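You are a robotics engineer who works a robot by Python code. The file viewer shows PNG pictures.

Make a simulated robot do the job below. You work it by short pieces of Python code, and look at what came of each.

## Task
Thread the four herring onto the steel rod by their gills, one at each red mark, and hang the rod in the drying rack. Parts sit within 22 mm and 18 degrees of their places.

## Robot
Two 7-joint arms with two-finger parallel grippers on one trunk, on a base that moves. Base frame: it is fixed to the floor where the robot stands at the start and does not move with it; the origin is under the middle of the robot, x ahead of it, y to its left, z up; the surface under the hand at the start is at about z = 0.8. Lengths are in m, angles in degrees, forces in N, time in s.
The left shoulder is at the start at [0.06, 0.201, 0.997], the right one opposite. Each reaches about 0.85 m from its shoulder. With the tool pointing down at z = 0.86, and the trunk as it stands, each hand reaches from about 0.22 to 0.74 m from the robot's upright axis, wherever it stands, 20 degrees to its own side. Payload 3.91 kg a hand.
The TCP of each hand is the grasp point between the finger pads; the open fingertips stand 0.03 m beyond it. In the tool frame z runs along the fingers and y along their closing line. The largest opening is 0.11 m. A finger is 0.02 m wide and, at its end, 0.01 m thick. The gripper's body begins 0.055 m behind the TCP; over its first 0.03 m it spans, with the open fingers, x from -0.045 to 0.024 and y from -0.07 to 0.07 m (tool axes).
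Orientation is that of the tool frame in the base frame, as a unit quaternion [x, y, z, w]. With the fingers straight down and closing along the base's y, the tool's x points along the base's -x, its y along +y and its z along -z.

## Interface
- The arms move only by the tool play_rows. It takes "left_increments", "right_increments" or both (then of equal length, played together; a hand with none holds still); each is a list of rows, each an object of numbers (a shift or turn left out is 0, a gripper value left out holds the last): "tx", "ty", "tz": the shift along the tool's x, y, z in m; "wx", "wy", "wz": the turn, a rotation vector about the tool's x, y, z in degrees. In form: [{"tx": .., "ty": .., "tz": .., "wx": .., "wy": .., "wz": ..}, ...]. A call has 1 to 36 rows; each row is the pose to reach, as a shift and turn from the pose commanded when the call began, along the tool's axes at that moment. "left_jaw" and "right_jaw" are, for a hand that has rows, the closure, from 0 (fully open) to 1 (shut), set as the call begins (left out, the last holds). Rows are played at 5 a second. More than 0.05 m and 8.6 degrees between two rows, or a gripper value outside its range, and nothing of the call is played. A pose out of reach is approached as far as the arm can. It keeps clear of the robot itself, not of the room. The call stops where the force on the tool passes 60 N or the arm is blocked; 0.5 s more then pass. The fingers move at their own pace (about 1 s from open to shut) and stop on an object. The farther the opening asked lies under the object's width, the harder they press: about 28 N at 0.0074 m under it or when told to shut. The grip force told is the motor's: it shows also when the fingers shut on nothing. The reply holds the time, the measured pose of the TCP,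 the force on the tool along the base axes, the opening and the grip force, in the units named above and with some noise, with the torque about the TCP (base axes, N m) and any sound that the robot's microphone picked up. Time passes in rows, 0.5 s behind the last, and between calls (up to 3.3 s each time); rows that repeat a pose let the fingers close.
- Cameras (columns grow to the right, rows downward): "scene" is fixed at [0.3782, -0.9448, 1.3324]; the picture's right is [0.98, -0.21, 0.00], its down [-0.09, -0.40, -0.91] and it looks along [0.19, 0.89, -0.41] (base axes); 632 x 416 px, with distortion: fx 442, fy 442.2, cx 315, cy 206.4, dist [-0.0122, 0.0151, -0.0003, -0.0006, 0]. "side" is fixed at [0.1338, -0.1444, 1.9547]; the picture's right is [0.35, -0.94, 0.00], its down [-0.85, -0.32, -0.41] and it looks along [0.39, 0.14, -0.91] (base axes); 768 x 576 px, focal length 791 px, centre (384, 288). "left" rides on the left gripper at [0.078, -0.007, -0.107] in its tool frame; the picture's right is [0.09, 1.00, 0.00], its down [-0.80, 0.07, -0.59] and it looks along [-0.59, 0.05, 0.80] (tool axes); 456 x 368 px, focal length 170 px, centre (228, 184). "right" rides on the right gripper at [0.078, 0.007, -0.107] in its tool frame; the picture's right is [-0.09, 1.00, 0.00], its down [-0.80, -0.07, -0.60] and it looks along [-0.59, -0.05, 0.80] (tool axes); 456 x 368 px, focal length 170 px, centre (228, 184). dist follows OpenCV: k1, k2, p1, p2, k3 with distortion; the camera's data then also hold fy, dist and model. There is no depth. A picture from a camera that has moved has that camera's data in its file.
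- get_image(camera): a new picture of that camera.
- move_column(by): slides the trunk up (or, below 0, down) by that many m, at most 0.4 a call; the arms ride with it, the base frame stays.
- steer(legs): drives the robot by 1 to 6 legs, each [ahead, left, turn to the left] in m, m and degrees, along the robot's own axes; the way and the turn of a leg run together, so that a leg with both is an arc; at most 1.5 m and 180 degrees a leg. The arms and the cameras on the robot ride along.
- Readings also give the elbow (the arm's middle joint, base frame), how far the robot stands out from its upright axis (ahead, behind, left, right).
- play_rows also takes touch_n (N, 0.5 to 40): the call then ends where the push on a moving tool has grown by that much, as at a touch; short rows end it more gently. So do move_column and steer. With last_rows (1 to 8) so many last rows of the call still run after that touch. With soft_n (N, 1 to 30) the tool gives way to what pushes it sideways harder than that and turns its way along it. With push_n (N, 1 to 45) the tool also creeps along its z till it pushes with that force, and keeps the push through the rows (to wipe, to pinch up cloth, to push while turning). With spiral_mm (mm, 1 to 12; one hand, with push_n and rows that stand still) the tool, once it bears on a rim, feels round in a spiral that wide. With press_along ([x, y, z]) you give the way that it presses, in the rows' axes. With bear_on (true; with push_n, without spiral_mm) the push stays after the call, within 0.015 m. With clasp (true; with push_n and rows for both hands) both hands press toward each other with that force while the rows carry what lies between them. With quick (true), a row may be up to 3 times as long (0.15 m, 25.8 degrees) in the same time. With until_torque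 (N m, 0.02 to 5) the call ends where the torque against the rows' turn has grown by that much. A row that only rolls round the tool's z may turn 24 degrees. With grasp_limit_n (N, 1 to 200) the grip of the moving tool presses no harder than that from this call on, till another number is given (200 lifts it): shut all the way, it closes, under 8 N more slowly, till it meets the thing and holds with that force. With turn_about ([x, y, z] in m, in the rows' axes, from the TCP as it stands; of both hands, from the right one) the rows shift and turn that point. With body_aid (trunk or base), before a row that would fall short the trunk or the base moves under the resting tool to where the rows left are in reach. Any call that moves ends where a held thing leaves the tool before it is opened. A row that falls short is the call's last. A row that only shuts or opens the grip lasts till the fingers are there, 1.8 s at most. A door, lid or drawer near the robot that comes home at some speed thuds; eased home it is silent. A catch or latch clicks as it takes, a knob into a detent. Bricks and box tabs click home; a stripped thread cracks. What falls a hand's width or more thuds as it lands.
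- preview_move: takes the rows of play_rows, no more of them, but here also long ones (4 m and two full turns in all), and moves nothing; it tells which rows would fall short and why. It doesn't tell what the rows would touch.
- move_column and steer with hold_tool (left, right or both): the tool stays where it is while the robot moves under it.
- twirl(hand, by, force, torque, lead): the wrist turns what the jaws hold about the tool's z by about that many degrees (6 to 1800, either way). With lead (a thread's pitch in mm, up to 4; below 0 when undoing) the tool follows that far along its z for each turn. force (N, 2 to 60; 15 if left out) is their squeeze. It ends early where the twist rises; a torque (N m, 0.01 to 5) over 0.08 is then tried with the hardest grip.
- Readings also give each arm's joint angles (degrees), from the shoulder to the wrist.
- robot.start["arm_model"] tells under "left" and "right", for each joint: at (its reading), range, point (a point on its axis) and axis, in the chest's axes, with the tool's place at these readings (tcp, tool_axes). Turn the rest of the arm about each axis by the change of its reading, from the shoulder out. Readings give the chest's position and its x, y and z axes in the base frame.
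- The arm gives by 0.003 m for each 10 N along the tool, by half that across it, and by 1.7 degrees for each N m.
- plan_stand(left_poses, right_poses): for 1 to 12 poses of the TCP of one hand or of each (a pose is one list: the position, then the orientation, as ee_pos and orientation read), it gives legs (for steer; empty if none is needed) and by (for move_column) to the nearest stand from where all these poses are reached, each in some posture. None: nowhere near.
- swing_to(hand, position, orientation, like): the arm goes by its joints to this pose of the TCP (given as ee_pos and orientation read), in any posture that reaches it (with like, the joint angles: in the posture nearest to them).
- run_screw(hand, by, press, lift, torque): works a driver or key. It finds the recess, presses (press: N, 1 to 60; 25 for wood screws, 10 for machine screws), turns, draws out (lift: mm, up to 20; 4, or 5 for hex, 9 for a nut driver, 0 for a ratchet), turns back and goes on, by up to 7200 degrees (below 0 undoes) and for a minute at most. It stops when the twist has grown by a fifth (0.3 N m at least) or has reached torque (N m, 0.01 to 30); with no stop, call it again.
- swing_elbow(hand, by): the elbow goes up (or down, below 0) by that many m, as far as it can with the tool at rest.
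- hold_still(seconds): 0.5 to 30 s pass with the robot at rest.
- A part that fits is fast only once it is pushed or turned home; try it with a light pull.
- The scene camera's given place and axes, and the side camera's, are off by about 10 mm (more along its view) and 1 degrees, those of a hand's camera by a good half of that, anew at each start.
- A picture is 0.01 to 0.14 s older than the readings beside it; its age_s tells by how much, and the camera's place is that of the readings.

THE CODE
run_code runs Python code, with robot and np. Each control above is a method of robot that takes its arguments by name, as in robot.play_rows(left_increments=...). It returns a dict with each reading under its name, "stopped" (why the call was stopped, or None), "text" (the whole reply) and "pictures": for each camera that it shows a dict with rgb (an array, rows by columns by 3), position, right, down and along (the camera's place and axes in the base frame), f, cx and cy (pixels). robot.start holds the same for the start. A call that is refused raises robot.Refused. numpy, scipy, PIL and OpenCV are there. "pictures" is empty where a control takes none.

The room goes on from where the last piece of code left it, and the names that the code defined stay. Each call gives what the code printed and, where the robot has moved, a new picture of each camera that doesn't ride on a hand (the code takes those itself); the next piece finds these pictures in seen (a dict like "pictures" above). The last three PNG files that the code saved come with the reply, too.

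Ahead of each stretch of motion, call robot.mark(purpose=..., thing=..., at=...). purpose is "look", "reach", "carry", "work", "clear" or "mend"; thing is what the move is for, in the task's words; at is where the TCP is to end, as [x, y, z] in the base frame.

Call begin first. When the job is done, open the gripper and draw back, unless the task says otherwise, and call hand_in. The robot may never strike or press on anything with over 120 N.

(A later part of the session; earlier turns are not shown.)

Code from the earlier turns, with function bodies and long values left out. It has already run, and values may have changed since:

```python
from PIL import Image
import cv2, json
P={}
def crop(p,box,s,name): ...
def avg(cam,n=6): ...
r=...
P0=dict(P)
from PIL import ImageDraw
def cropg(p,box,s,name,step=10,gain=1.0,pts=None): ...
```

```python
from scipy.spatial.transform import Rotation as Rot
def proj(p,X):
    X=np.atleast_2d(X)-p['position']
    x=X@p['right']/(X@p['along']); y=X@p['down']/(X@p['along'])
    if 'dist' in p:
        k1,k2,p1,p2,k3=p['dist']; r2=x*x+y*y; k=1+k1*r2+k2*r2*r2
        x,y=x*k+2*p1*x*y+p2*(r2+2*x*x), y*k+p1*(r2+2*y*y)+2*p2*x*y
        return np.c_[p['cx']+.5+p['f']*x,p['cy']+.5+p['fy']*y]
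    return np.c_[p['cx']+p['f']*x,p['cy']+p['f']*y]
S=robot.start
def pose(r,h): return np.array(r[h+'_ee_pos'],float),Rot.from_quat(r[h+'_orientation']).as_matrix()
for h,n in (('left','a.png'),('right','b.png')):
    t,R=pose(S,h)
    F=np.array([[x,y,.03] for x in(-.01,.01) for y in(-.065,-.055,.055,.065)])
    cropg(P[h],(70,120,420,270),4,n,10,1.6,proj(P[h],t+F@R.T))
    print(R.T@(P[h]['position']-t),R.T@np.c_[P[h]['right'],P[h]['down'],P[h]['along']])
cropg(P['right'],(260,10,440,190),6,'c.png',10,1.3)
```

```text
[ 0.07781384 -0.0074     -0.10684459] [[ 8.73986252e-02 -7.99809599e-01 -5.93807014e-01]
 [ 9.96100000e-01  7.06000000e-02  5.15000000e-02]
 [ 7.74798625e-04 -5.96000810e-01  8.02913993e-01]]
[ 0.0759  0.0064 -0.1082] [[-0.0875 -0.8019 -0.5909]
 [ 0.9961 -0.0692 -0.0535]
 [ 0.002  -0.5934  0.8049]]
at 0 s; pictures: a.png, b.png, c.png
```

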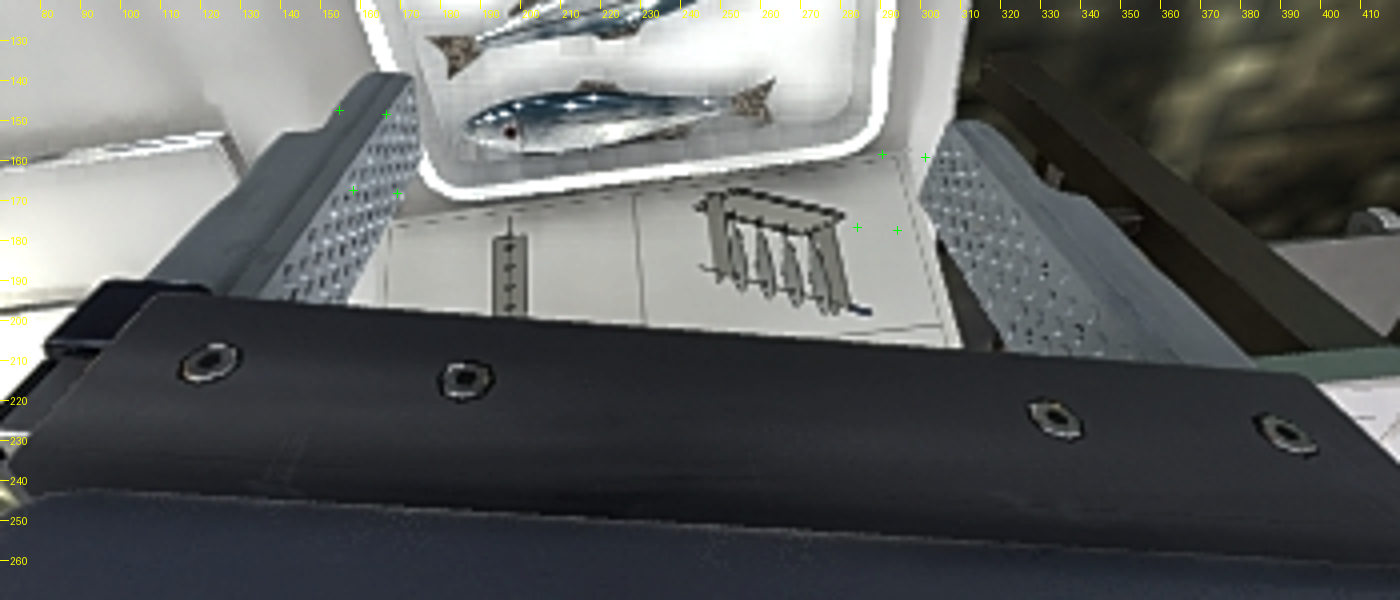

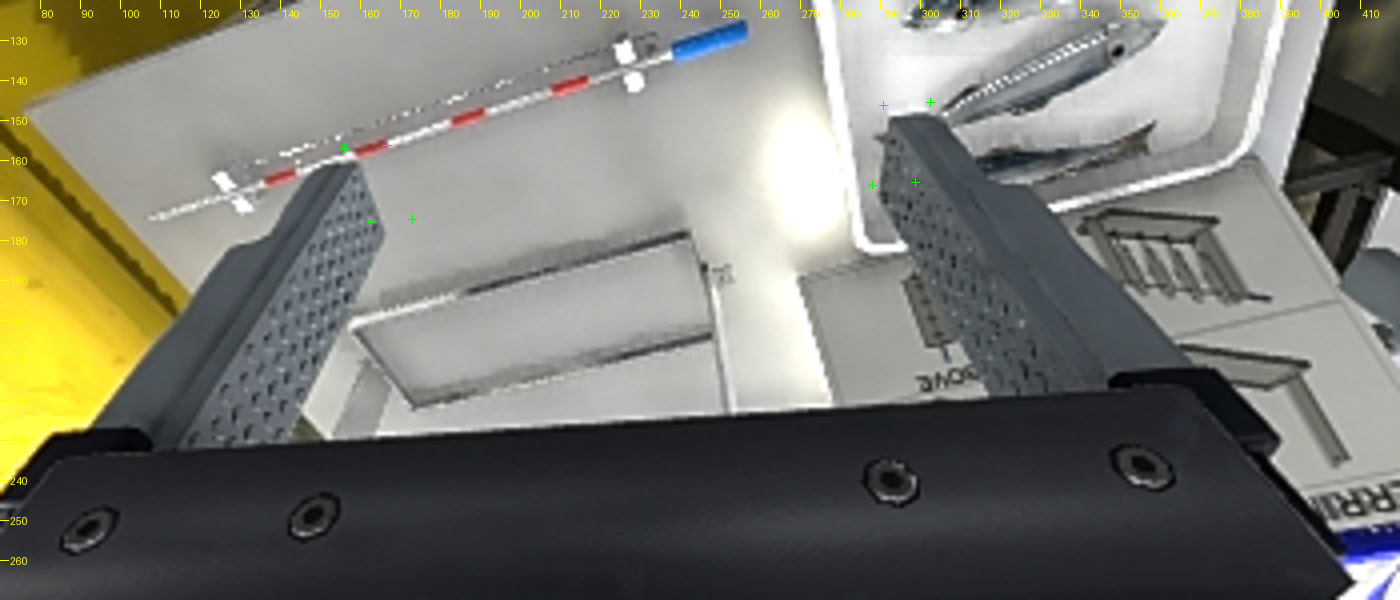

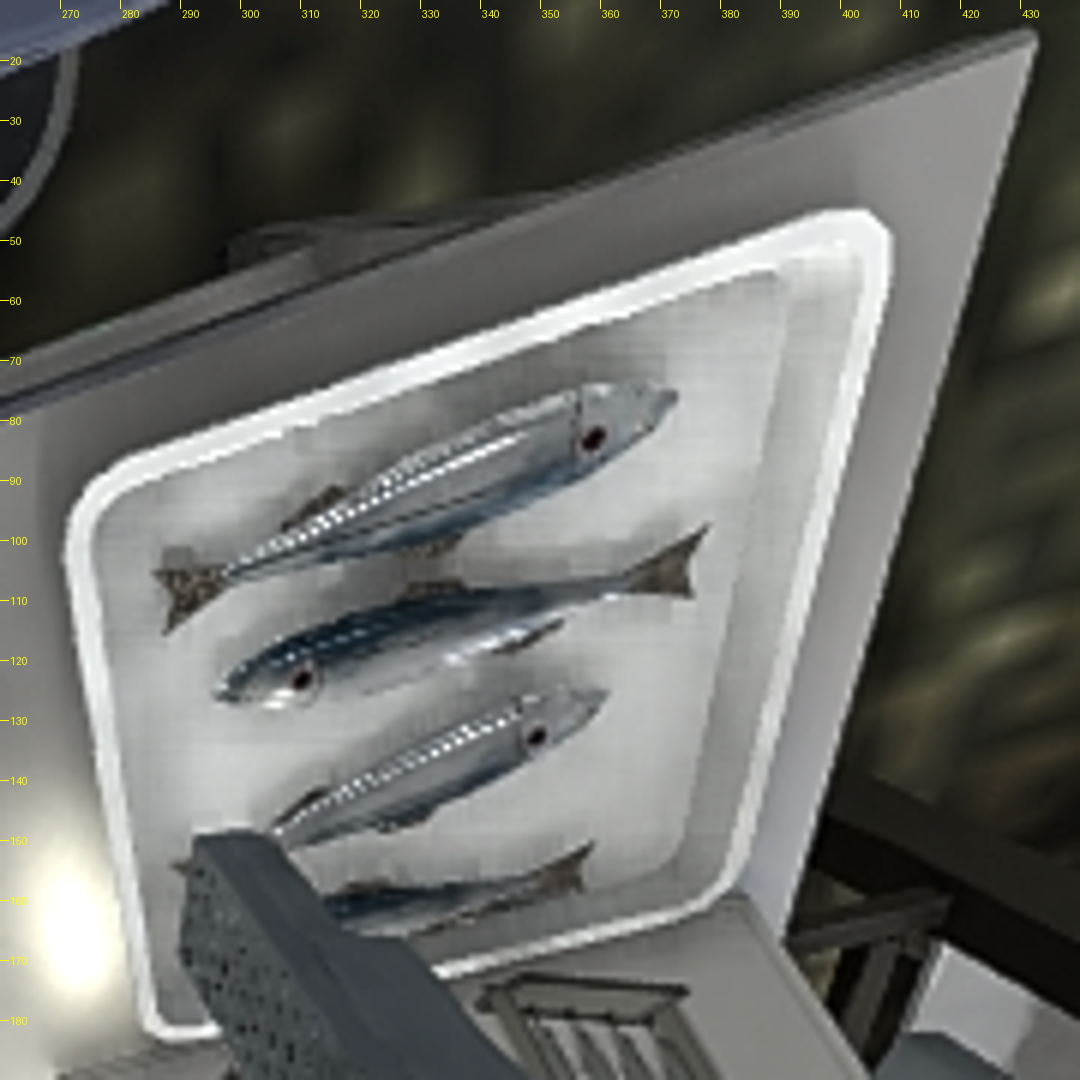

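```python
from scipy.optimize import least_squares
np.set_printoptions(precision=4,suppress=True,linewidth=160)
OBS=[]  # (cam, picture, name, uv, frame(None|(t,R)), sigma)
def add(cam,p,box,s,d,frame=None,sig=0.6):
    meta={k:v for k,v in p.items() if k!='rgb'}
    for n,(x,y) in d.items(): OBS.append((cam,meta,n,np.array([box[0]+x/s,box[1]+y/s]),frame,sig))
add('side',P0['side'],(360,140),4,dict(m1=(198,1069),m2=(446,1098),m3=(697,1128),m4=(951,1158),tip=(1364,1208),cnl=(118,606),cfl=(163,303),cfr=(1086,397),cnr=(1087,719),plf=(137,87),pln=(121,211),prf=(1283,202),prn=(1288,331),rrf=(1092,1137),rrn=(1093,1209),scr=(92,460),tfr=(1408,86)))
add('side',P0['side'],(60,220),5,dict(h1=(284,864),h2=(758,691),h3=(435,437),h4=(958,213),n1=(161,871),n3=(316,461),d1=(922,860),v1=(921,955),v2=(178,562),d2=(143,663),v4=(410,113),d4=(376,201)))
add('right',P0['right'],(70,90),6,dict(m1=(855,308),m2=(702,356),m3=(556,402),m4=(420,446),tip=(220,509),hf=(1008,262),he=(1121,223),cnl=(1035,524),cnr=(523,665),cfr=(620,796),cfl=(1070,686),rln=(936,257),rlf=(951,303),rrn=(335,450),rrf=(364,487),scr=(1082,590),tnr=(36,347)))
add('right',P0['right'],(260,10),6,dict(h1=(593,438),h2=(302,680),h3=(537,736),n1=(678,397),n2=(215,694),n3=(608,692),v1=(153,569),d1=(164,635),d2=(710,524),v2=(694,598),d4=(594,841),v4=(583,891),tnl=(1037,42)))
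add('left',P0['left'],(0,50),7,dict(m1=(443,280),m2=(204,321),hf=(682,240),he=(852,208),cnl=(882,722),cnr=(105,833),cfr=(335,1056)))
add('left',P0['left'],(140,10),7,dict(h1=(743,202),h2=(374,544),h3=(744,714),h4=(403,1001),n1=(881,163),n2=(262,553),n3=(851,664),n4=(322,998),v1=(120,309),d1=(165,431),d2=(958,410),v2=(950,530),v3=(254,835),d3=(298,908),d4=(866,906),v4=(860,985)))
add('scene',P0['scene'],(160,120),4,dict(m1=(359,517),m2=(414,592),m3=(479,682),m4=(555,788),tip=(716,1010),hf=(314,453),cnl=(610,434),cfl=(795,394),cfr=(1186,680),cnr=(955,757),pln=(670,80),plf=(746,70),prn=(1088,303),prf=(1185,287),rln=(313,485),rlf=(355,474),rrn=(579,863),rrf=(634,848),d1=(248,371),d2=(200,249),v2=(242,244),d4=(402,229),v4=(441,225),d3=(464,329)))
add('side',P0['side'],(0,0),1,dict(tnr=(732,534),tnl=(-1,441)),sig=2)
add('scene',P0['scene'],(0,0),1,dict(tfr=(579,313),tnl=(159,184)),sig=1.5)
CAMT={'left':(np.array([.078,-.007,-.107]),None),'right':(np.array([.078,.007,-.107]),None)}
def ortho(M):
    u,_,vt=np.linalg.svd(M); return u@vt
CAMR={'left':ortho(np.array([[.0874,-.8008,-.5923],[.9961,.07,.0522],[0,-.5947,.804]])),'right':ortho(np.array([[-.0874,-.8008,-.5923],[.9961,-.07,-.0522],[0,-.5947,.804]]))}
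def toolof(h,p):
    R=ortho(np.c_[p['right'],p['down'],p['along']])@CAMR[h].T
    return p['position']-R@CAMT[h][0],R
add('left',P0['left'],(70,120),4,dict(s1=(210,362),s2=(466,380),s3=(1055,418),s4=(1286,434)),toolof('left',P0['left']),0.4)
add('right',P0['right'],(70,120),4,dict(s1=(89,530),s2=(314,516),s3=(891,481),s4=(1142,467)),toolof('right',P0['right']),0.4)
add('left',P0['left'],(70,120),4,dict(fa=(412,76),fb=(424,150),fc=(948,123),fd=(920,193)),toolof('left',P0['left']),1.2)
add('right',P0['right'],(70,120),4,dict(fa=(359,164),fb=(385,233),fc=(889,118),fd=(880,192)),toolof('right',P0['right']),1.2)
CN=['scene','side','left','right']
COR={c:np.zeros(6) for c in CN}
def corr(cam,p,c=None):
    c=COR[cam] if c is None else c
    M=ortho(np.c_[p['right'],p['down'],p['along']]); q=dict(p)
    q['position']=p['position']+M@c[:3]; M=M@Rot.from_rotvec(c[3:]).as_matrix()
    q['right'],q['down'],q['along']=M.T; return q
def ray(p,uv):
    if 'dist' in p:
        K=np.array([[p['f'],0,p['cx']+.5],[0,p['fy'],p['cy']+.5],[0,0,1]])
        x,y=cv2.undistortPoints(np.array([[uv]],float),K,np.array(p['dist']))[0,0]
    else: x,y=(uv[0]-p['cx'])/p['f'],(uv[1]-p['cy'])/p['f']
    d=p['along']+x*p['right']+y*p['down']; return p['position'],d/np.linalg.norm(d)
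def onz(p,uv,z):
    o,d=ray(p,uv); return o+d*(z-o[2])/d[2]
X=dict(s1=[.024,-.05,-.06],s2=[.024,-.03,-.06],s3=[.024,.03,-.06],s4=[.024,.05,-.06],fa=[.01,-.055,.028],fb=[-.01,-.055,.028],fc=[.01,.055,.028],fd=[-.01,.055,.028])
def extra(X):
    m=np.array([1,-1,1]); r=[]
    r+=list((X['s1']-m*X['s4'])/1e-4)+list((X['s2']-m*X['s3'])/1e-4)+list((X['s1']-X['s2'])[[0,2]]/1e-4)+[(X['s1'][0]-.024)/.002]
    r+=list((X['fa']-m*X['fc'])/2e-4)+list((X['fb']-m*X['fd'])/2e-4)+[(X['fc'][1]-.055)/4e-4,(X['fd'][1]-.055)/4e-4,(X['fc'][0]+X['fd'][0])/6e-4,(X['fc'][0]-.009)/1.5e-3,(X['fc'][2]-.029)/1.5e-3,(X['fd'][2]-X['fc'][2])/1e-3]
    for g in (['m1','m2','m3','m4','tip','hf','he'],['cnl','cnr','cfl','cfr'],['pln','plf','prn','prf'],['rln','rlf','rrn','rrf'],['tnl','tnr','tfr']):
        z=np.array([X[n][2] for n in g]); r+=list((z-z.mean())/5e-4)
    g=['n1','n2','n3','n4','d1','d2','d3','d4','v1','v2','v3','v4']; z=np.array([X[n][2] for n in g]); r+=list((z-z.mean())/4e-3)
    return r
EXTRA=[extra]
def solve(verbose=True):
    global X
    for cam,p,n,uv,fr,s in OBS:
        if n not in X:
            X[n]=onz(p,uv,.83) if fr is None else np.zeros(3)
    names=list(X)
    x0=np.r_[np.concatenate([COR[c] for c in CN]),np.concatenate([X[n] for n in names])]
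    groups={}
    for o in OBS: groups.setdefault(id(o[1]),[]).append(o)
    def f(x,rep=False):
        C={c:x[6*i:6*i+6] for i,c in enumerate(CN)}; Y=dict(zip(names,x[24:].reshape(-1,3))); r=[]
        for g in groups.values():
            cam,p=g[0][:2]; q=corr(cam,p,C[cam])
            W=np.array([Y[o[2]] if o[4] is None else o[4][0]+o[4][1]@Y[o[2]] for o in g])
            e=proj(q,W)-np.array([o[3] for o in g])
            if rep:
                for o,ee in zip(g,e):
                    if np.linalg.norm(ee)>2*o[5]: print('res',cam,o[2],ee)
            r+=list((e/np.array([o[5] for o in g])[:,None]).ravel())
        for c in CN:
            k=1 if c in('scene','side') else .6
            r+=list(C[c]/(k*np.array([.01,.01,.018,.017,.017,.017])))
        for e in EXTRA: r+=e(Y)
        return np.array(r)
    s=least_squares(f,x0,x_scale=.01,loss='soft_l1',f_scale=2,max_nfev=40)
    for i,c in enumerate(CN): COR[c]=s.x[6*i:6*i+6]
    X=dict(zip(names,s.x[24:].reshape(-1,3))); f(s.x,True)
    sd=np.sqrt(np.diag(np.linalg.pinv(s.jac.T@s.jac)))
    print('cost',s.cost)
    for i,c in enumerate(CN): print(c,COR[c][:3]*1000,np.degrees(COR[c][3:]),sd[6*i:6*i+3]*1000,np.degrees(sd[6*i+3:6*i+6]))
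    if verbose:
        for n,d in zip(names,sd[24:].reshape(-1,3)): print(n,X[n],(d*1000).round(1))
solve()
```

```text
res side d1 [ 1.2839 -1.0523]
res right cnl [0.0329 1.8304]
res right cfl [ 1.8512 -0.1807]
res left cnl [-0.7554  1.8069]
cost 41.585028880566654
scene [17.0893  9.5576 -5.3447] [0.1325 0.8819 0.4887] [4.4678 3.9546 5.9292] [0.1682 0.1809 0.2431]
side [ 8.8591 -3.6116 12.6143] [-0.1375 -0.5632  0.5494] [5.0287 5.7549 3.9888] [0.2902 0.2386 0.1325]
left [-8.4125  6.9667 10.4363] [-0.1619 -0.5993 -0.2349] [0.4807 1.2105 1.6977] [0.3035 0.1521 0.1045]
right [ 0.6929 -2.2869  9.1352] [-0.5125  0.3025  0.3645] [0.2912 1.2083 1.7007] [0.2505 0.1294 0.1043]
s1 [ 0.0232 -0.0452 -0.0643] [1.3 1.3 1.9]
s2 [ 0.0232 -0.0248 -0.0643] [1.3 0.7 1.9]
s3 [ 0.0232  0.0248 -0.0643] [1.3 0.7 1.9]
s4 [ 0.0232  0.0452 -0.0643] [1.3 1.3 1.9]
fa [ 0.0088 -0.0551  0.0287] [0.5 0.4 1.5]
fb [-0.0086 -0.0551  0.0286] [0.6 0.4 1.7]
fc [0.0088 0.0551 0.0287] [0.5 0.4 1.5]
fd [-0.0086  0.0551  0.0286] [0.6 0.4 1.7]
m1 [ 0.4505 -0.0622  0.8212] [2.4 1.6 3.4]
m2 [ 0.4707 -0.1504  0.8213] [2.6 2.  3.4]
m3 [ 0.4908 -0.2391  0.8213] [2.7 2.4 3.4]
m4 [ 0.511  -0.3276  0.8213] [2.9 2.8 3.4]
tip [ 0.5439 -0.4702  0.821 ] [3.2 3.6 3.4]
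cnl [0.6178 0.0298 0.8103] [3.  1.6 3.7]
cfl [0.7529 0.0576 0.8105] [3.7 1.9 3.7]
cfr [ 0.8367 -0.306   0.8108] [4.3 3.  3.7]
cnr [ 0.6997 -0.3369  0.8107] [3.7 3.  3.7]
plf [0.7094 0.0537 1.0351] [3.3 1.9 3. ]
pln [0.6606 0.0423 1.0352] [3.1 1.9 3. ]
prf [ 0.7946 -0.3207  1.0347] [4.1 3.  3. ]
prn [ 0.7451 -0.3311  1.0352] [3.9 3.  3. ]
rrf [ 0.5359 -0.3736  0.821 ] [3.1 3.1 3.5]
rrn [ 0.5104 -0.3793  0.8213] [3.  3.1 3.5]
scr [0.6874 0.0654 0.7852] [ 6.1  2.4 10.9]
tfr [ 1.0428 -0.4047  0.7914] [6.  3.9 4.5]
h1 [0.3245 0.3515 0.8209] [2.  1.5 4.1]
h2 [0.4208 0.2425 0.8212] [2.2 1.2 4.1]
h3 [0.4625 0.3723 0.8208] [2.5 2.1 5.2]
h4 [0.5861 0.2494 0.8246] [3.1 1.6 5. ]
n1 [0.3121 0.3902 0.8101] [2.  1.6 4. ]
n3 [0.4454 0.4085 0.8106] [2.4 2.  4.5]
d1 [0.394  0.1759 0.8112] [2.2 1.2 3.6]
v1 [0.3648 0.1653 0.8109] [2.1 1.1 3.6]
v2 [0.4014 0.4337 0.8093] [2.2 2.  4. ]
d2 [0.3682 0.4275 0.8097] [2.1 1.9 3.9]
v4 [0.566  0.4377 0.8099] [2.8 2.2 4.1]
d4 [0.533  0.4329 0.8104] [2.7 2.1 4.1]
hf [0.4318 0.0225 0.8213] [2.3 1.6 3.4]
he [0.4181 0.081  0.8212] [2.3 1.4 3.4]
rln [ 0.4269 -0.016   0.8211] [2.5 2.  3.5]
rlf [ 0.4525 -0.0098  0.8212] [2.6 2.  3.5]
tnr [ 0.4419 -0.5428  0.7914] [3.3 4.7 4.5]
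n2 [0.4275 0.2032 0.8117] [2.3 1.4 4.2]
tnl [0.205  0.4949 0.7915] [2.3 3.7 4.5]
n4 [0.5932 0.2128 0.8108] [4.1 2.3 5.4]
v3 [0.5255 0.1907 0.8108] [3.3 2.3 5.4]
d3 [0.5518 0.2066 0.8137] [2.9 1.8 3.8]
at 0 s; pictures: none, as the robot has not moved
```

```python
EXTRA.append(lambda X:[(np.linalg.norm(X['m4']-X['m1'])-.27)/.001])
solve(False)
nn=np.r_[(X['tip']-X['he'])[:2],0]; nn/=np.linalg.norm(nn); Lx=-nn; Nx=np.cross(Lx,[0,0,1.]); TF=np.c_[Nx,Lx,[0,0,1.]]
print(np.degrees(np.arctan2(Nx[1],Nx[0])))
for n in X:
    if n[0] not in 'sf': print(n,X[n],TF.T@X[n])
C0={c:corr(c,P0[c]) for c in CN}
for z in (.15,.25,.35):
    print(z,[onz(C0['right'],np.array(q)/3,z)[:2] for q in[(523,95),(550,155),(600,182),(740,172),(790,135),(818,60)]])
    print('  ',[onz(C0['scene'],q,z)[:2] for q in[(60,380),(150,372),(180,380),(187,400)]],[onz(C0['side'],q,z)[:2] for q in[(240,553),(270,547),(320,558)]])
print('wall',onz(C0['scene'],(150,218),0),onz(C0['scene'],(125,222),0))
cropg(P0['scene'],(0,0,260,130),5,'a.png',20,2.0)
cropg(P0['scene'],(0,100,320,416),4,'b.png',20,2.2)
cropg(P0['side'],(0,380,500,576),3,'c.png',20,2.0)
```

```text
res side d1 [ 1.2483 -1.0725]
res right cnl [0.0654 1.8177]
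res right cfl [ 1.8723 -0.1862]
res left cnl [-0.8184  1.8214]
cost 42.1400609280103
scene [15.1594  7.9747 -1.181 ] [0.1297 0.8911 0.4947] [4.0242 3.6289 4.4004] [0.1678 0.1798 0.2428]
side [ 9.3348 -2.7346 15.233 ] [-0.1234 -0.6332  0.5678] [5.0127 5.6631 3.1139] [0.2894 0.2305 0.131 ]
left [-8.3396  7.1572 10.3767] [-0.0708 -0.6563 -0.2402] [0.4765 1.1958 1.6971] [0.2899 0.1422 0.104 ]
right [ 0.644  -2.1507  9.1026] [-0.4757  0.3425  0.3701] [0.287  1.2001 1.7007] [0.2469 0.1237 0.1038]
12.848054795322208
m1 [ 0.4495 -0.0617  0.8231] [ 0.4246 -0.1601  0.8231]
m2 [ 0.4695 -0.1493  0.8232] [ 0.4246 -0.25    0.8232]
m3 [ 0.4895 -0.2376  0.8232] [ 0.4244 -0.3405  0.8232]
m4 [ 0.5096 -0.3254  0.8232] [ 0.4245 -0.4306  0.8232]
tip [ 0.5424 -0.4676  0.8229] [ 0.4249 -0.5765  0.8229]
cnl [0.6161 0.0303 0.8121] [ 0.6074 -0.1075  0.8121]
cfl [0.7506 0.058  0.8124] [ 0.7447 -0.1104  0.8124]
cfr [ 0.8339 -0.3041  0.8127] [ 0.7454 -0.4819  0.8127]
cnr [ 0.6975 -0.3349  0.8126] [ 0.6055 -0.4816  0.8126]
plf [0.7073 0.0538 1.0361] [ 0.7015 -0.1048  1.0361]
pln [0.6587 0.0424 1.0362] [ 0.6517 -0.1051  1.0362]
prf [ 0.7919 -0.319   1.0358] [ 0.7011 -0.4871  1.0358]
prn [ 0.7427 -0.3294  1.0362] [ 0.6508 -0.4863  1.0362]
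rrf [ 0.5345 -0.3715  0.823 ] [ 0.4385 -0.481   0.823 ]
rrn [ 0.509  -0.3771  0.8232] [ 0.4124 -0.4809  0.8232]
tfr [ 1.0391 -0.4023  0.7933] [ 0.9237 -0.6233  0.7933]
h1 [0.324  0.351  0.8223] [0.3939 0.2702 0.8223]
h2 [0.42   0.2423 0.8226] [0.4634 0.1428 0.8226]
h3 [0.4615 0.3717 0.8224] [0.5326 0.2598 0.8224]
h4 [0.5847 0.2491 0.8261] [0.6255 0.1129 0.8261]
n1 [0.3116 0.3896 0.8116] [0.3904 0.3106 0.8116]
n3 [0.4445 0.4078 0.8123] [0.5241 0.2987 0.8123]
d1 [0.3932 0.1759 0.813 ] [0.4225 0.084  0.813 ]
v1 [0.3642 0.1653 0.8124] [0.3918 0.0802 0.8124]
v2 [0.4007 0.4329 0.811 ] [0.4869 0.3329 0.811 ]
d2 [0.3676 0.4268 0.8114] [0.4533 0.3343 0.8114]
v4 [0.5646 0.4368 0.8117] [0.6476 0.3004 0.8117]
d4 [0.5318 0.432  0.8122] [0.6145 0.303  0.8122]
hf [0.4309 0.023  0.8232] [ 0.4252 -0.0734  0.8232]
he [0.4172 0.0813 0.8231] [ 0.4249 -0.0135  0.8231]
rln [ 0.4259 -0.0156  0.823 ] [ 0.4118 -0.1099  0.823 ]
rlf [ 0.4515 -0.0094  0.8231] [ 0.4381 -0.1095  0.8231]
tnr [ 0.4409 -0.54    0.7933] [ 0.3098 -0.6245  0.7933]
n2 [0.4267 0.2031 0.8132] [0.4611 0.1032 0.8132]
tnl [0.2047 0.4939 0.7933] [0.3094 0.436  0.7933]
n4 [0.5916 0.2127 0.8124] [0.6241 0.0758 0.8124]
v3 [0.5243 0.1907 0.8124] [0.5536 0.0694 0.8124]
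d3 [0.5505 0.2066 0.8155] [0.5826 0.079  0.8155]
0.15 [array([ 0.1081, -0.2585]), array([ 0.1936, -0.2319]), array([ 0.2417, -0.1476]), array([0.2501, 0.117 ]), array([0.2042, 0.2088]), array([0.1088, 0.2528])]
   [array([-0.2066,  0.3707]), array([0.0934, 0.337 ]), array([0.1985, 0.2741]), array([0.2244, 0.1797])] [array([0.202 , 0.2294]), array([0.2356, 0.1732]), array([0.2517, 0.0627])]
0.25 [array([ 0.1187, -0.2365]), array([ 0.1971, -0.2121]), array([ 0.2411, -0.1349]), array([0.2489, 0.1076]), array([0.2068, 0.1917]), array([0.1194, 0.232 ])]
   [array([-0.1557,  0.2582]), array([0.1188, 0.2274]), array([0.215 , 0.1697]), array([0.2387, 0.0834])] [array([0.1989, 0.2082]), array([0.2306, 0.1552]), array([0.2458, 0.0508])]
0.35 [array([ 0.1294, -0.2145]), array([ 0.2006, -0.1923]), array([ 0.2406, -0.1221]), array([0.2476, 0.0982]), array([0.2094, 0.1746]), array([0.13  , 0.2113])]
   [array([-0.1047,  0.1457]), array([0.1442, 0.1177]), array([0.2314, 0.0654]), array([ 0.2529, -0.0129])] [array([0.1957, 0.1871]), array([0.2256, 0.1371]), array([0.2398, 0.0389])]
wall [-0.0883  1.9954  0.    ] [-0.2476  1.9691  0.    ]
at 0 s; pictures: a.png, b.png, c.png
```

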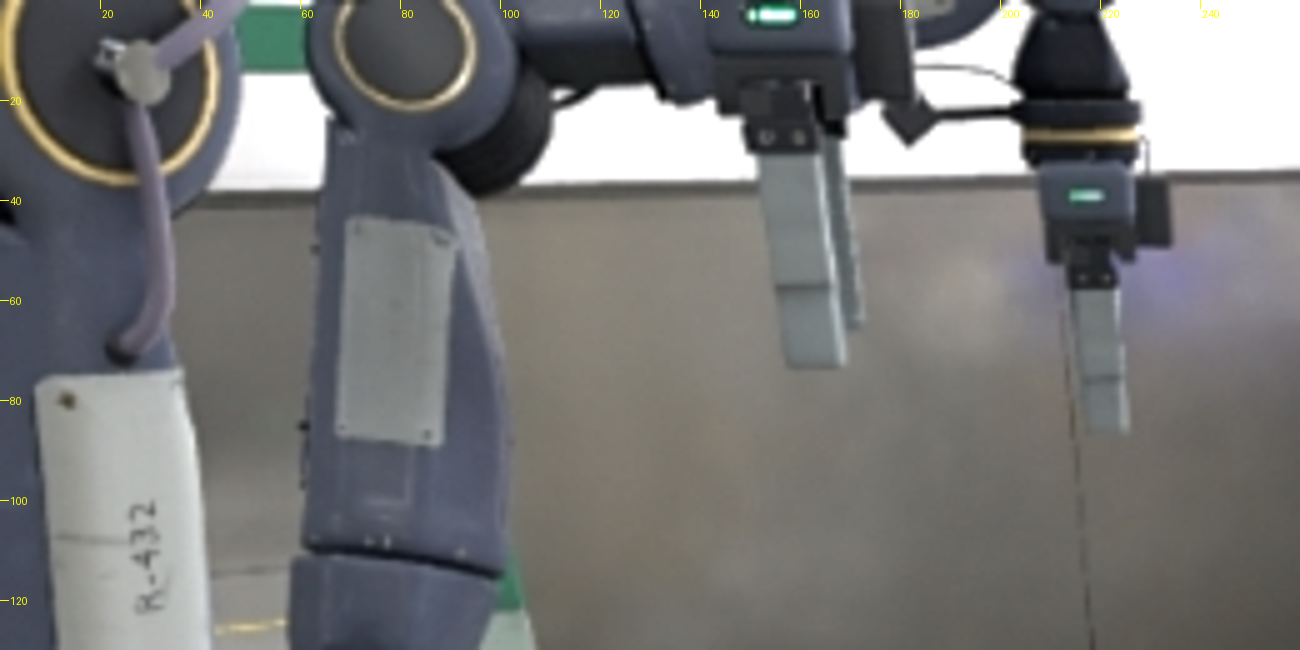

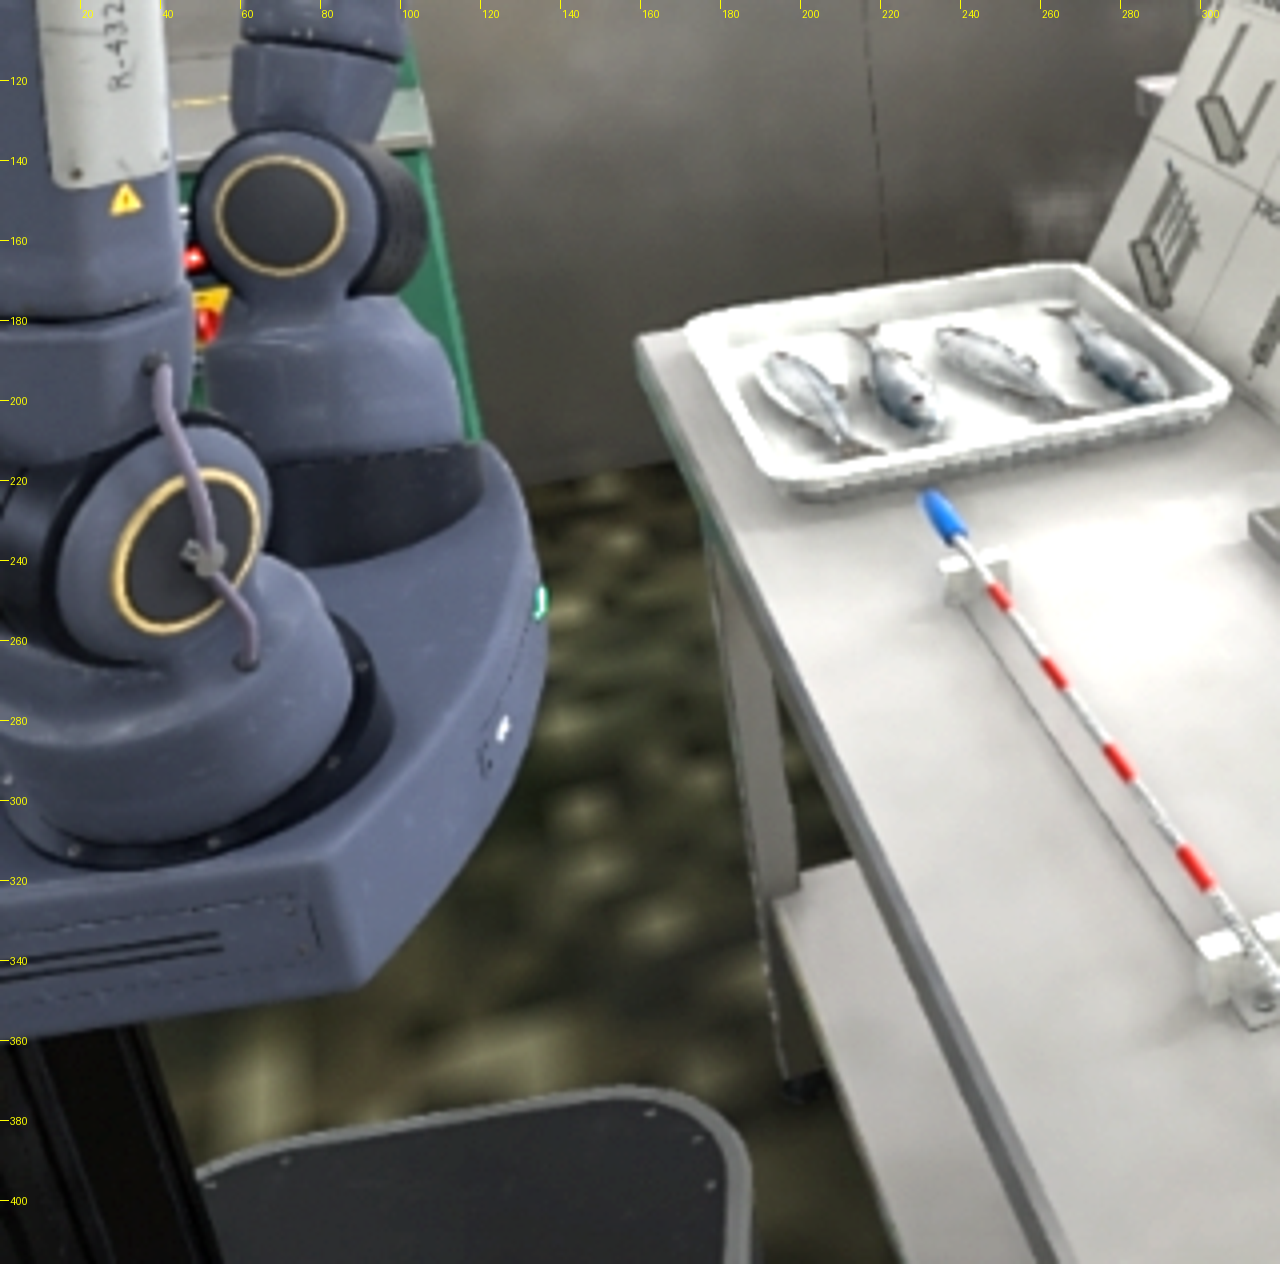

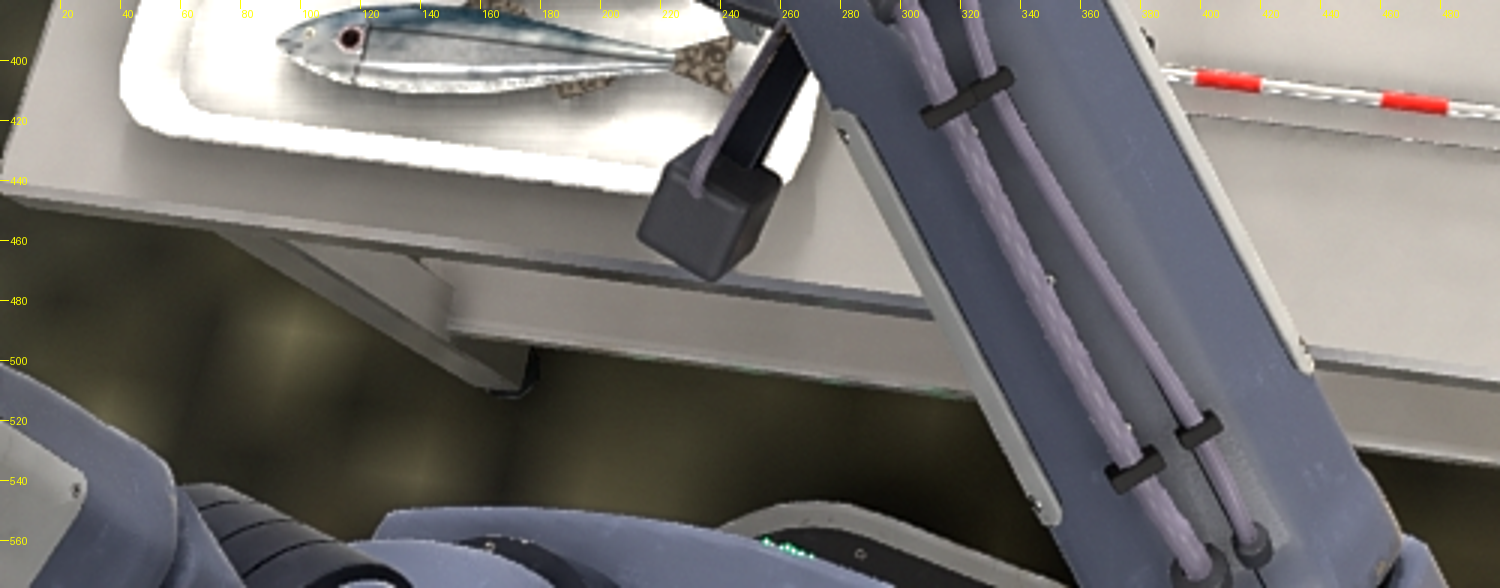

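```python
AM=S['arm_model']
def fk(h,q):
    m=AM[h]; R=np.eye(3); t=np.zeros(3); pts=[];axs=[]
    for i in range(7):
        a=np.array(m['axis'][i]);a=a/np.linalg.norm(a); p=np.array(m['point'][i])
        pts.append(R@p+t); axs.append(R@a)
        Ri=Rot.from_rotvec(a*np.radians(q[i]-m['at'][i])).as_matrix()
        t=t+R@(p-Ri@p); R=R@Ri
    return R@np.array(m['tcp'])+t, R@ortho(np.array(m['tool_axes']).T), np.array(pts), np.array(axs)
def Rz(a): return Rot.from_euler('z',a,degrees=True).as_matrix()
def Rx(a): return Rot.from_euler('x',a,degrees=True).as_matrix()
def Ry(a): return Rot.from_euler('y',a,degrees=True).as_matrix()
def ik(h,t,R,q,it=30,k=0.0):
    q=np.array(q,float); rg=np.array(AM[h]['range'])
    for i in range(it):
        p,Q,pts,axs=fk(h,q)
        e=np.r_[t-p,.3*Rot.from_matrix(R@Q.T).as_rotvec()]
        if np.linalg.norm(e)<1e-4 and i>1: break
        J=np.vstack([np.cross(axs,p-pts).T,.3*axs.T])
        Ji=J.T@np.linalg.inv(J@J.T+1e-4*np.eye(6))
        u=(q-rg.mean(1))/(np.ptp(rg,axis=1)/2)
        dq=np.degrees(Ji@e)+((np.eye(7)-Ji@J)@(-k*u**5) if i<2 else 0)
        q=np.clip(q+dq*min(1,10/max(abs(dq).max(),1e-9)),rg[:,0],rg[:,1])
    return q,np.linalg.norm(e),pts
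def tool(z,x):
    z=np.array(z,float);z/=np.linalg.norm(z);x=np.array(x,float);x=x-z*(x@z);x/=np.linalg.norm(x);return np.c_[x,np.cross(z,x),z]
def simpath(h,q,base,ways,zc=.996,k=10):
    # all in table frame; base=(n,l,heading)
    B=Rz(base[2]);o=np.array([base[0],base[1],zc])
    p,Q,_,_=fk(h,q); p=B@p+o;Q=B@Q
    for name,t,R in ways:
        t=np.array(t,float); rv=Rot.from_matrix(R@Q.T).as_rotvec(); n=int(max(np.linalg.norm(t-p)/.02,np.linalg.norm(rv)/.09,1))+1; em=0
        for i in range(1,n+1):
            q,e,pts=ik(h,B.T@(p+(t-p)*i/n-o),B.T@Rot.from_rotvec(rv*i/n).as_matrix()@Q,q,k=k); em=max(em,e)
        print(f'{h:5s} {name:8s} err {em:.3f}/{e:.3f}',q.round(0),'elbow',(B@pts[3]+o).round(2),'wrist',(B@pts[5]+o).round(2))
        p,Q=t,R
    return q
qL=S['left_joint angles'];qR=S['right_joint angles']
RL=tool([0,-1,0],[-1,0,0])
al=40;sa,ca=np.sin(np.radians(al)),np.cos(np.radians(al))
Gp=tool([0,sa,-ca],[0,1,0]); Gm=Rz(180)@Gp; Gn=Rz(90)@Gp; TH=Rx(90)@Gp
b0=(0,0,-12.85)
qL1=simpath('left',qL,b0,[('pre',[.425,.05,1.05],RL),('handle',[.425,-.043,1.05],RL)])
qR1=simpath('right',qR,b0,[('pre',[.425,-.29,.95],tool([0,0,-1],[0,1,0])),('rod',[.425,-.29,.835],tool([0,0,-1],[0,1,0])),('up',[.425,-.29,1.06],tool([0,0,-1],[0,1,0]))])
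qR1=simpath('right',qR,b0,[('pre',[.425,-.29,.95],tool([0,0,-1],[0,-1,0])),('rod',[.425,-.29,.835],tool([0,0,-1],[0,-1,0])),('up',[.425,-.29,1.06],tool([0,0,-1],[0,-1,0]))])
for b1 in [(0.02,.35,0),(0.02,.42,0),(0.02,.3,15)]:
    print(b1)
    simpath('left',qL1,b1,[('wait',[.47,.78,1.18],RL),('tip',[.47,.72,1.18],RL),('m1',[.47,.45,1.18],RL)])
    simpath('right',qR1,b1,[('pre4',[.625,.2,.9],Gm),('f4',[.625,.16,.83],Gm),('up',[.55,.15,.98],Gm),('mid',[.5,.1,1.08],Gn),('mid2',[.47,.1,1.12],Rx(45)@Gp),('th',[.47,.15,1.14],TH),('th1',[.47,.33,1.14],TH),('back',[.47,.1,1.05],Rx(45)@Gp),('f1',[.39,.22,.83],Gp)])
for b2 in [(0.02,0,-12),(0.02,.1,-20),(0.02,.2,-30),(0.04,0,0)]:
    print(b2); simpath('left',qL1,b2,[('pre',[.5,-.043,1.08],RL),('rack',[.677,-.043,1.02],RL),('out',[.677,.05,1.03],RL)])
```

```text
left  pre      err 0.000/0.000 [ 19.  18.  -2. 118.  71.  82. -50.] elbow [0.23 0.3  1.29] wrist [0.43 0.25 1.05]
left  handle   err 0.000/0.000 [ 11.  22.   7. 120.  83.  68. -54.] elbow [0.25 0.28 1.28] wrist [0.43 0.16 1.05]
right pre      err 0.000/0.000 [-31.  30. -31.  93.  -6.  62.  84.] elbow [ 0.15 -0.26  1.3 ] wrist [ 0.42 -0.29  1.15]
right rod      err 0.000/0.000 [-24.  42. -29.  99.  -2.  44.  81.] elbow [ 0.21 -0.25  1.27] wrist [ 0.42 -0.29  1.04]
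right up       err 0.000/0.000 [-37.  25. -34.  80.  -6.  81.  84.] elbow [ 0.12 -0.26  1.31] wrist [ 0.42 -0.29  1.26]
right pre      err 0.000/0.000 [-14.  28.  -6.  93. -19.  64. -86.] elbow [ 0.14 -0.31  1.29] wrist [ 0.42 -0.29  1.15]
right rod      err 0.000/0.000 [ -9.  39.  -8.  99. -21.  46. -84.] elbow [ 0.2  -0.31  1.26] wrist [ 0.42 -0.29  1.04]
right up       err 0.000/0.000 [-17.  22.  -4.  80. -18.  83. -87.] elbow [ 0.12 -0.31  1.3 ] wrist [ 0.42 -0.29  1.26]
(0.02, 0.35, 0)
left  wait     err 0.020/0.020 [ 62.  49.  67.  39.  29. 115.  11.] elbow [0.2  0.84 1.13] wrist [0.47 0.99 1.18]
left  tip      err 0.000/0.000 [ 68.  46.  75.  57.  27. 105.   8.] elbow [0.17 0.84 1.14] wrist [0.47 0.92 1.18]
left  m1       err 0.000/0.000 [56. 40. 80. 94. 32. 60.  1.] elbow [0.2  0.81 1.18] wrist [0.47 0.65 1.18]
right pre4     err 0.000/0.000 [-28.  66. -20.  54. -38.  85. -62.] elbow [0.35 0.24 1.17] wrist [0.62 0.33 1.06]
right f4       err 0.000/0.000 [-24.  70. -23.  59. -38.  74. -59.] elbow [0.37 0.23 1.15] wrist [0.62 0.29 0.99]
right up       err 0.000/0.000 [-37.  47. -28.  77. -38.  81. -63.] elbow [0.28 0.21 1.26] wrist [0.55 0.28 1.14]
right mid      err 0.119/0.119 [-18.  51. -42.  39.   3. 115. -13.] elbow [0.33 0.15 1.22] wrist [0.64 0.1  1.25]
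right mid2     err 0.198/0.000 [67. 39. 69. 83. 29. 85. 84.] elbow [ 0.16 -0.13  1.17] wrist [ 0.47 -0.1   1.14]
right th       err 0.000/0.000 [66. 64. 78. 99. 52. 71. 65.] elbow [ 0.2  -0.16  1.04] wrist [ 0.47 -0.01  1.01]
right th1      err 0.000/0.000 [ 44.  73.  76. 106.  62.  49.  42.] elbow [ 0.31 -0.1   1.01] wrist [0.47 0.17 1.01]
right back     err 0.000/0.000 [66. 43. 60. 87. 28. 83. 74.] elbow [ 0.17 -0.13  1.16] wrist [ 0.47 -0.1   1.07]
right f1       err 0.000/0.000 [ 40.  36.  36. 122.  -1.  31.  82.] elbow [ 0.23 -0.07  1.21] wrist [0.39 0.09 0.99]
(0.02, 0.42, 0)
left  wait     err 0.004/0.004 [ 51.  32.  29.  59.  54. 115.  -8.] elbow [0.19 0.85 1.22] wrist [0.47 0.99 1.18]
left  tip      err 0.000/0.000 [ 55.  29.  41.  71.  50. 104.  -9.] elbow [0.17 0.85 1.23] wrist [0.47 0.92 1.18]
left  m1       err 0.000/0.000 [ 37.  29.  57.  96.  53.  59. -13.] elbow [0.21 0.81 1.24] wrist [0.47 0.65 1.18]
right pre4     err 0.000/0.000 [-23.  61. -21.  61. -41.  78. -64.] elbow [0.35 0.27 1.19] wrist [0.62 0.33 1.06]
right f4       err 0.000/0.000 [-19.  65. -24.  64. -42.  68. -62.] elbow [0.37 0.26 1.16] wrist [0.62 0.29 0.99]
right up       err 0.000/0.000 [-31.  42. -28.  81. -42.  76. -67.] elbow [0.27 0.24 1.27] wrist [0.55 0.28 1.14]
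right mid      err 0.129/0.129 [-11.  53. -50.  33.   3. 115. -25.] elbow [0.34 0.2  1.21] wrist [0.64 0.1  1.25]
right mid2     err 0.291/0.000 [71. 46. 75. 72. 21. 95. 90.] elbow [ 0.16 -0.08  1.14] wrist [ 0.47 -0.1   1.14]
right th       err 0.000/0.000 [72. 68. 83. 92. 44. 76. 77.] elbow [ 0.17 -0.11  1.01] wrist [ 0.47 -0.01  1.01]
right th1      err 0.000/0.000 [ 54.  73.  80. 106.  53.  53.  54.] elbow [ 0.27 -0.06  1.  ] wrist [0.47 0.17 1.01]
right back     err 0.000/0.000 [71. 49. 66. 76. 20. 93. 80.] elbow [ 0.16 -0.08  1.12] wrist [ 0.47 -0.1   1.07]
right f1       err 0.000/0.000 [ 57.  37.  45. 118.  -9.  41.  80.] elbow [ 0.19 -0.04  1.19] wrist [0.39 0.09 0.99]
(0.02, 0.3, 15)
left  wait     err 0.160/0.160 [ 16.  71.  56.   2.  31. 115.  30.] elbow [0.29 0.71 1.07] wrist [0.54 0.88 1.14]
left  tip      err 0.129/0.029 [ 33.  60.  69.  23.  19. 115.  17.] elbow [0.21 0.77 1.1 ] wrist [0.47 0.93 1.18]
left  m1       err 0.000/0.000 [34. 52. 75. 79. 21. 68.  8.] elbow [0.18 0.77 1.14] wrist [0.47 0.65 1.18]
right pre4     err 0.000/0.000 [-22.  57. -23.  67. -37.  82. -55.] elbow [0.37 0.22 1.21] wrist [0.62 0.33 1.06]
right f4       err 0.000/0.000 [-18.  61. -26.  72. -37.  71. -52.] elbow [0.39 0.22 1.18] wrist [0.62 0.29 0.99]
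right up       err 0.000/0.000 [-33.  38. -32.  87. -38.  81. -56.] elbow [0.29 0.18 1.28] wrist [0.55 0.28 1.14]
right mid      err 0.056/0.056 [-18.  38. -49.  61.   3. 115.  -9.] elbow [0.33 0.14 1.27] wrist [0.63 0.1  1.24]
right mid2     err 0.089/0.000 [86. 17. 55. 97. 49. 94. 65.] elbow [ 0.19 -0.07  1.27] wrist [ 0.47 -0.1   1.14]
right th       err 0.000/0.000 [ 81.  42.  66. 112.  71.  86.  48.] elbow [ 0.24 -0.16  1.15] wrist [ 0.47 -0.01  1.01]
right th1      err 0.000/0.000 [ 54.  56.  68. 116.  82.  59.  24.] elbow [ 0.36 -0.11  1.09] wrist [0.47 0.17 1.01]
right back     err 0.000/0.000 [ 87.  27.  57. 101.  41.  85.  60.] elbow [ 0.2  -0.12  1.23] wrist [ 0.47 -0.1   1.07]
right f1       err 0.000/0.000 [ 51.  28.  34. 132.  16.  22.  68.] elbow [ 0.28 -0.06  1.24] wrist [0.39 0.09 0.99]
(0.02, 0, -12)
left  pre      err 0.000/0.000 [ 10.  26.   8. 106.  78.  68. -42.] elbow [0.29 0.28 1.27] wrist [0.5  0.16 1.08]
left  rack     err 0.000/0.000 [ 13.  55.   9.  61.  68.  74. -27.] elbow [0.41 0.25 1.16] wrist [0.68 0.16 1.02]
left  out      err 0.000/0.000 [ 22.  52.  10.  60.  63.  83. -24.] elbow [0.4  0.29 1.16] wrist [0.68 0.25 1.03]
(0.02, 0.1, -20)
left  pre      err 0.000/0.000 [  7.  26.  10. 108.  89.  57. -48.] elbow [0.32 0.33 1.28] wrist [0.5  0.16 1.08]
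left  rack     err 0.000/0.000 [ 11.  53.   8.  66.  74.  66. -31.] elbow [0.43 0.29 1.17] wrist [0.68 0.16 1.02]
left  out      err 0.000/0.000 [ 21.  48.   8.  69.  70.  74. -30.] elbow [0.42 0.34 1.18] wrist [0.68 0.25 1.03]
(0.02, 0.2, -30)
left  pre      err 0.000/0.000 [  5.  28.  11. 107. 101.  49. -55.] elbow [0.36 0.37 1.27] wrist [0.5  0.16 1.08]
left  rack     err 0.000/0.000 [ 12.  52.   7.  68.  81.  59. -35.] elbow [0.46 0.32 1.17] wrist [0.68 0.16 1.02]
left  out      err 0.000/0.000 [ 22.  44.   7.  75.  77.  67. -35.] elbow [0.44 0.38 1.19] wrist [0.68 0.26 1.03]
(0.04, 0, 0)
left  pre      err 0.000/0.000 [  1.  34.  13. 102.  76.  64. -40.] elbow [0.29 0.3  1.26] wrist [0.5  0.16 1.08]
left  rack     err 0.000/0.000 [  1.  64.  12.  54.  64.  73. -23.] elbow [0.4  0.26 1.13] wrist [0.68 0.16 1.02]
left  out      err 0.000/0.000 [  9.  60.  13.  53.  60.  81. -20.] elbow [0.39 0.3  1.14] wrist [0.68 0.25 1.03]
at 0 s; pictures: none, as the robot has not moved
```

```python
from scipy.interpolate import CubicSpline,PchipInterpolator
from scipy.spatial.transform import RotationSpline,Slerp
from scipy.ndimage import gaussian_filter1d
ST=dict(S); LOG=[]
def W(t,R=None): return TF@np.array(t,float) if R is None else (TF@np.array(t,float),TF@R)
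def cur(h): return pose(ST,h)
def curT(h): t,R=cur(h); return TF.T@t,TF.T@R
def show(r=None):
    r=r or ST
    print('t',r.get('clock'),'stopped',r.get('stopped'),'base',r.get('robot x, y, heading'),'chest',r.get('chest position'))
    for h in('left','right'):
        t,R=pose(r,h)
        print(h,'T',TF.T@t,'z',(TF.T@R[:,2]).round(3),'x',(TF.T@R[:,0]).round(3),'F',(TF.T@r[h+'_contact_force']).round(2),'M',(TF.T@r[h+'_wrist_torque']).round(3),'open',r[h+'_opening'],r[h+'_gripper_force'],'q',r[h+'_joint angles'],'elb',(TF.T@r[h+'_elbow']).round(2))
    ex={k:v for k,v in r.items() if k not in S}
    if ex: print(ex)
def upd(r):
    global ST
    ST=r; LOG.append(r); show(r); return r
def plan(ways,v=.03,w=6.,nmin=2,start=None):
    # ways: {hand:[(t,R),...]} base frame; same count for both hands; corners rounded
    K=len(next(iter(ways.values()))); seg=np.zeros(K); full={}
    for h,ws in ways.items():
        ws=[(start or {}).get(h) or cur(h)]+list(ws); full[h]=ws
        for i in range(K):
            seg[i]=max(seg[i],np.linalg.norm(ws[i+1][0]-ws[i][0])/v,np.degrees(Rot.from_matrix(ws[i+1][1]@ws[i][1].T).magnitude())/w,1e-3)
    s=np.r_[0,np.cumsum(seg)]; tot=s[-1]
    ramp=min(3.,max(tot*.6,1.)); n=max(int(np.ceil(tot+ramp)),nmin); T=n-ramp
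    out={}
    for h,ws in full.items():
        Pp=np.array([a[0] for a in ws]); sl=Slerp(s,Rot.from_matrix([a[1] for a in ws])); o=[]
        for i in range(1,n+1):
            u=np.clip((i-np.linspace(0,ramp,13))/T,0,1)*tot*(1-1e-12)
            o.append((np.array([np.interp(u,s,Pp[:,k]).mean() for k in range(3)]),sl(u).mean().as_matrix()))
        out[h]=o
    return out,{h:full[h][0] for h in full}
def torows(ps,p0):
    rows=[]
    for t,R in ps:
        d=p0[1].T@(t-p0[0]); a=np.degrees(Rot.from_matrix(p0[1].T@R).as_rotvec())
        rows.append(dict(zip(['tx','ty','tz','wx','wy','wz'],map(float,np.r_[d,a]))))
    return rows
def go(left=None,right=None,v=.03,w=6.,nmin=2,preview=False,**kw):
    ways={h:[W(*a) for a in x] for h,x in(('left',left),('right',right)) if x}
    ps,p0=plan(ways,v,w,nmin)
    args={h+'_increments':torows(ps[h],p0[h]) for h in ps}
    print('rows',len(next(iter(args.values()))))
    if preview:
        r=robot.preview_move(**args); print(r['text']); return r
    return upd(robot.play_rows(**args,**kw))
def jaw(o): return float(1-o/.11)
PICS={}
def snap(tag,cams=CN,n=5):
    PICS[tag]={c:avg(c,n)[0] for c in cams}; PICS[tag]['st']=ST; return PICS[tag]
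RD=tool([0,0,-1],[0,-1,0])
robot.mark(purpose='reach',thing='steel rod',at=list(W([.4246,-.285,.838])))
go(right=[([.4246,-.275,1.03],Rz(8)@RD),([.4246,-.285,.905],RD)],v=.035,w=7,right_jaw=jaw(.04))
p=snap('pre_rod')
for h in('left','right'): print(TF.T@toolof(h,p[h])[0])
names=['m1','m2','m3','m4','tip','hf','he','rrn','rrf','cnl','cnr','cfl','cfr']
cropg(p['right'],(0,0,456,260),3,'a.png',20,1.3,proj(corr('right',p['right']),np.array([X[n] for n in names])))
cropg(p['side'],(30,210,400,460),4,'b.png',20,1.3)
```

```text
rows 23
t 5.7 stopped None base [-0.0, 0.001, 0.0] chest [0.0019, 0.0002, 0.9961]
left T [0.4863 0.2348 1.1668] z [-0.002 -0.002 -1.   ] x [-0.975  0.222  0.002] F [ 0.77 -0.69  0.4 ] M [-0.019  0.004 -0.03 ] open 0.1102 0.0 q [-2.0, 9.3, -2.0, 68.5, -20.1, 101.6, -4.2] elb [0.18 0.28 1.31]
right T [ 0.4237 -0.2865  0.9057] z [-0.004  0.002 -1.   ] x [-0.002 -1.    -0.002] F [ 0.55 -0.74 -0.2 ] M [0.004 0.019 0.02 ] open 0.0405 0.1 q [-9.7, 30.5, -3.1, 96.6, -21.8, 57.5, -83.2] elb [ 0.16 -0.32  1.28]
{"right joints allow a turn about the tool's z of": [320.0, -100.0]}
[0.4866 0.2342 1.1667]
[ 0.4247 -0.2865  0.9066]
at 6 s; pictures: scene, side, a.png, b.png
```

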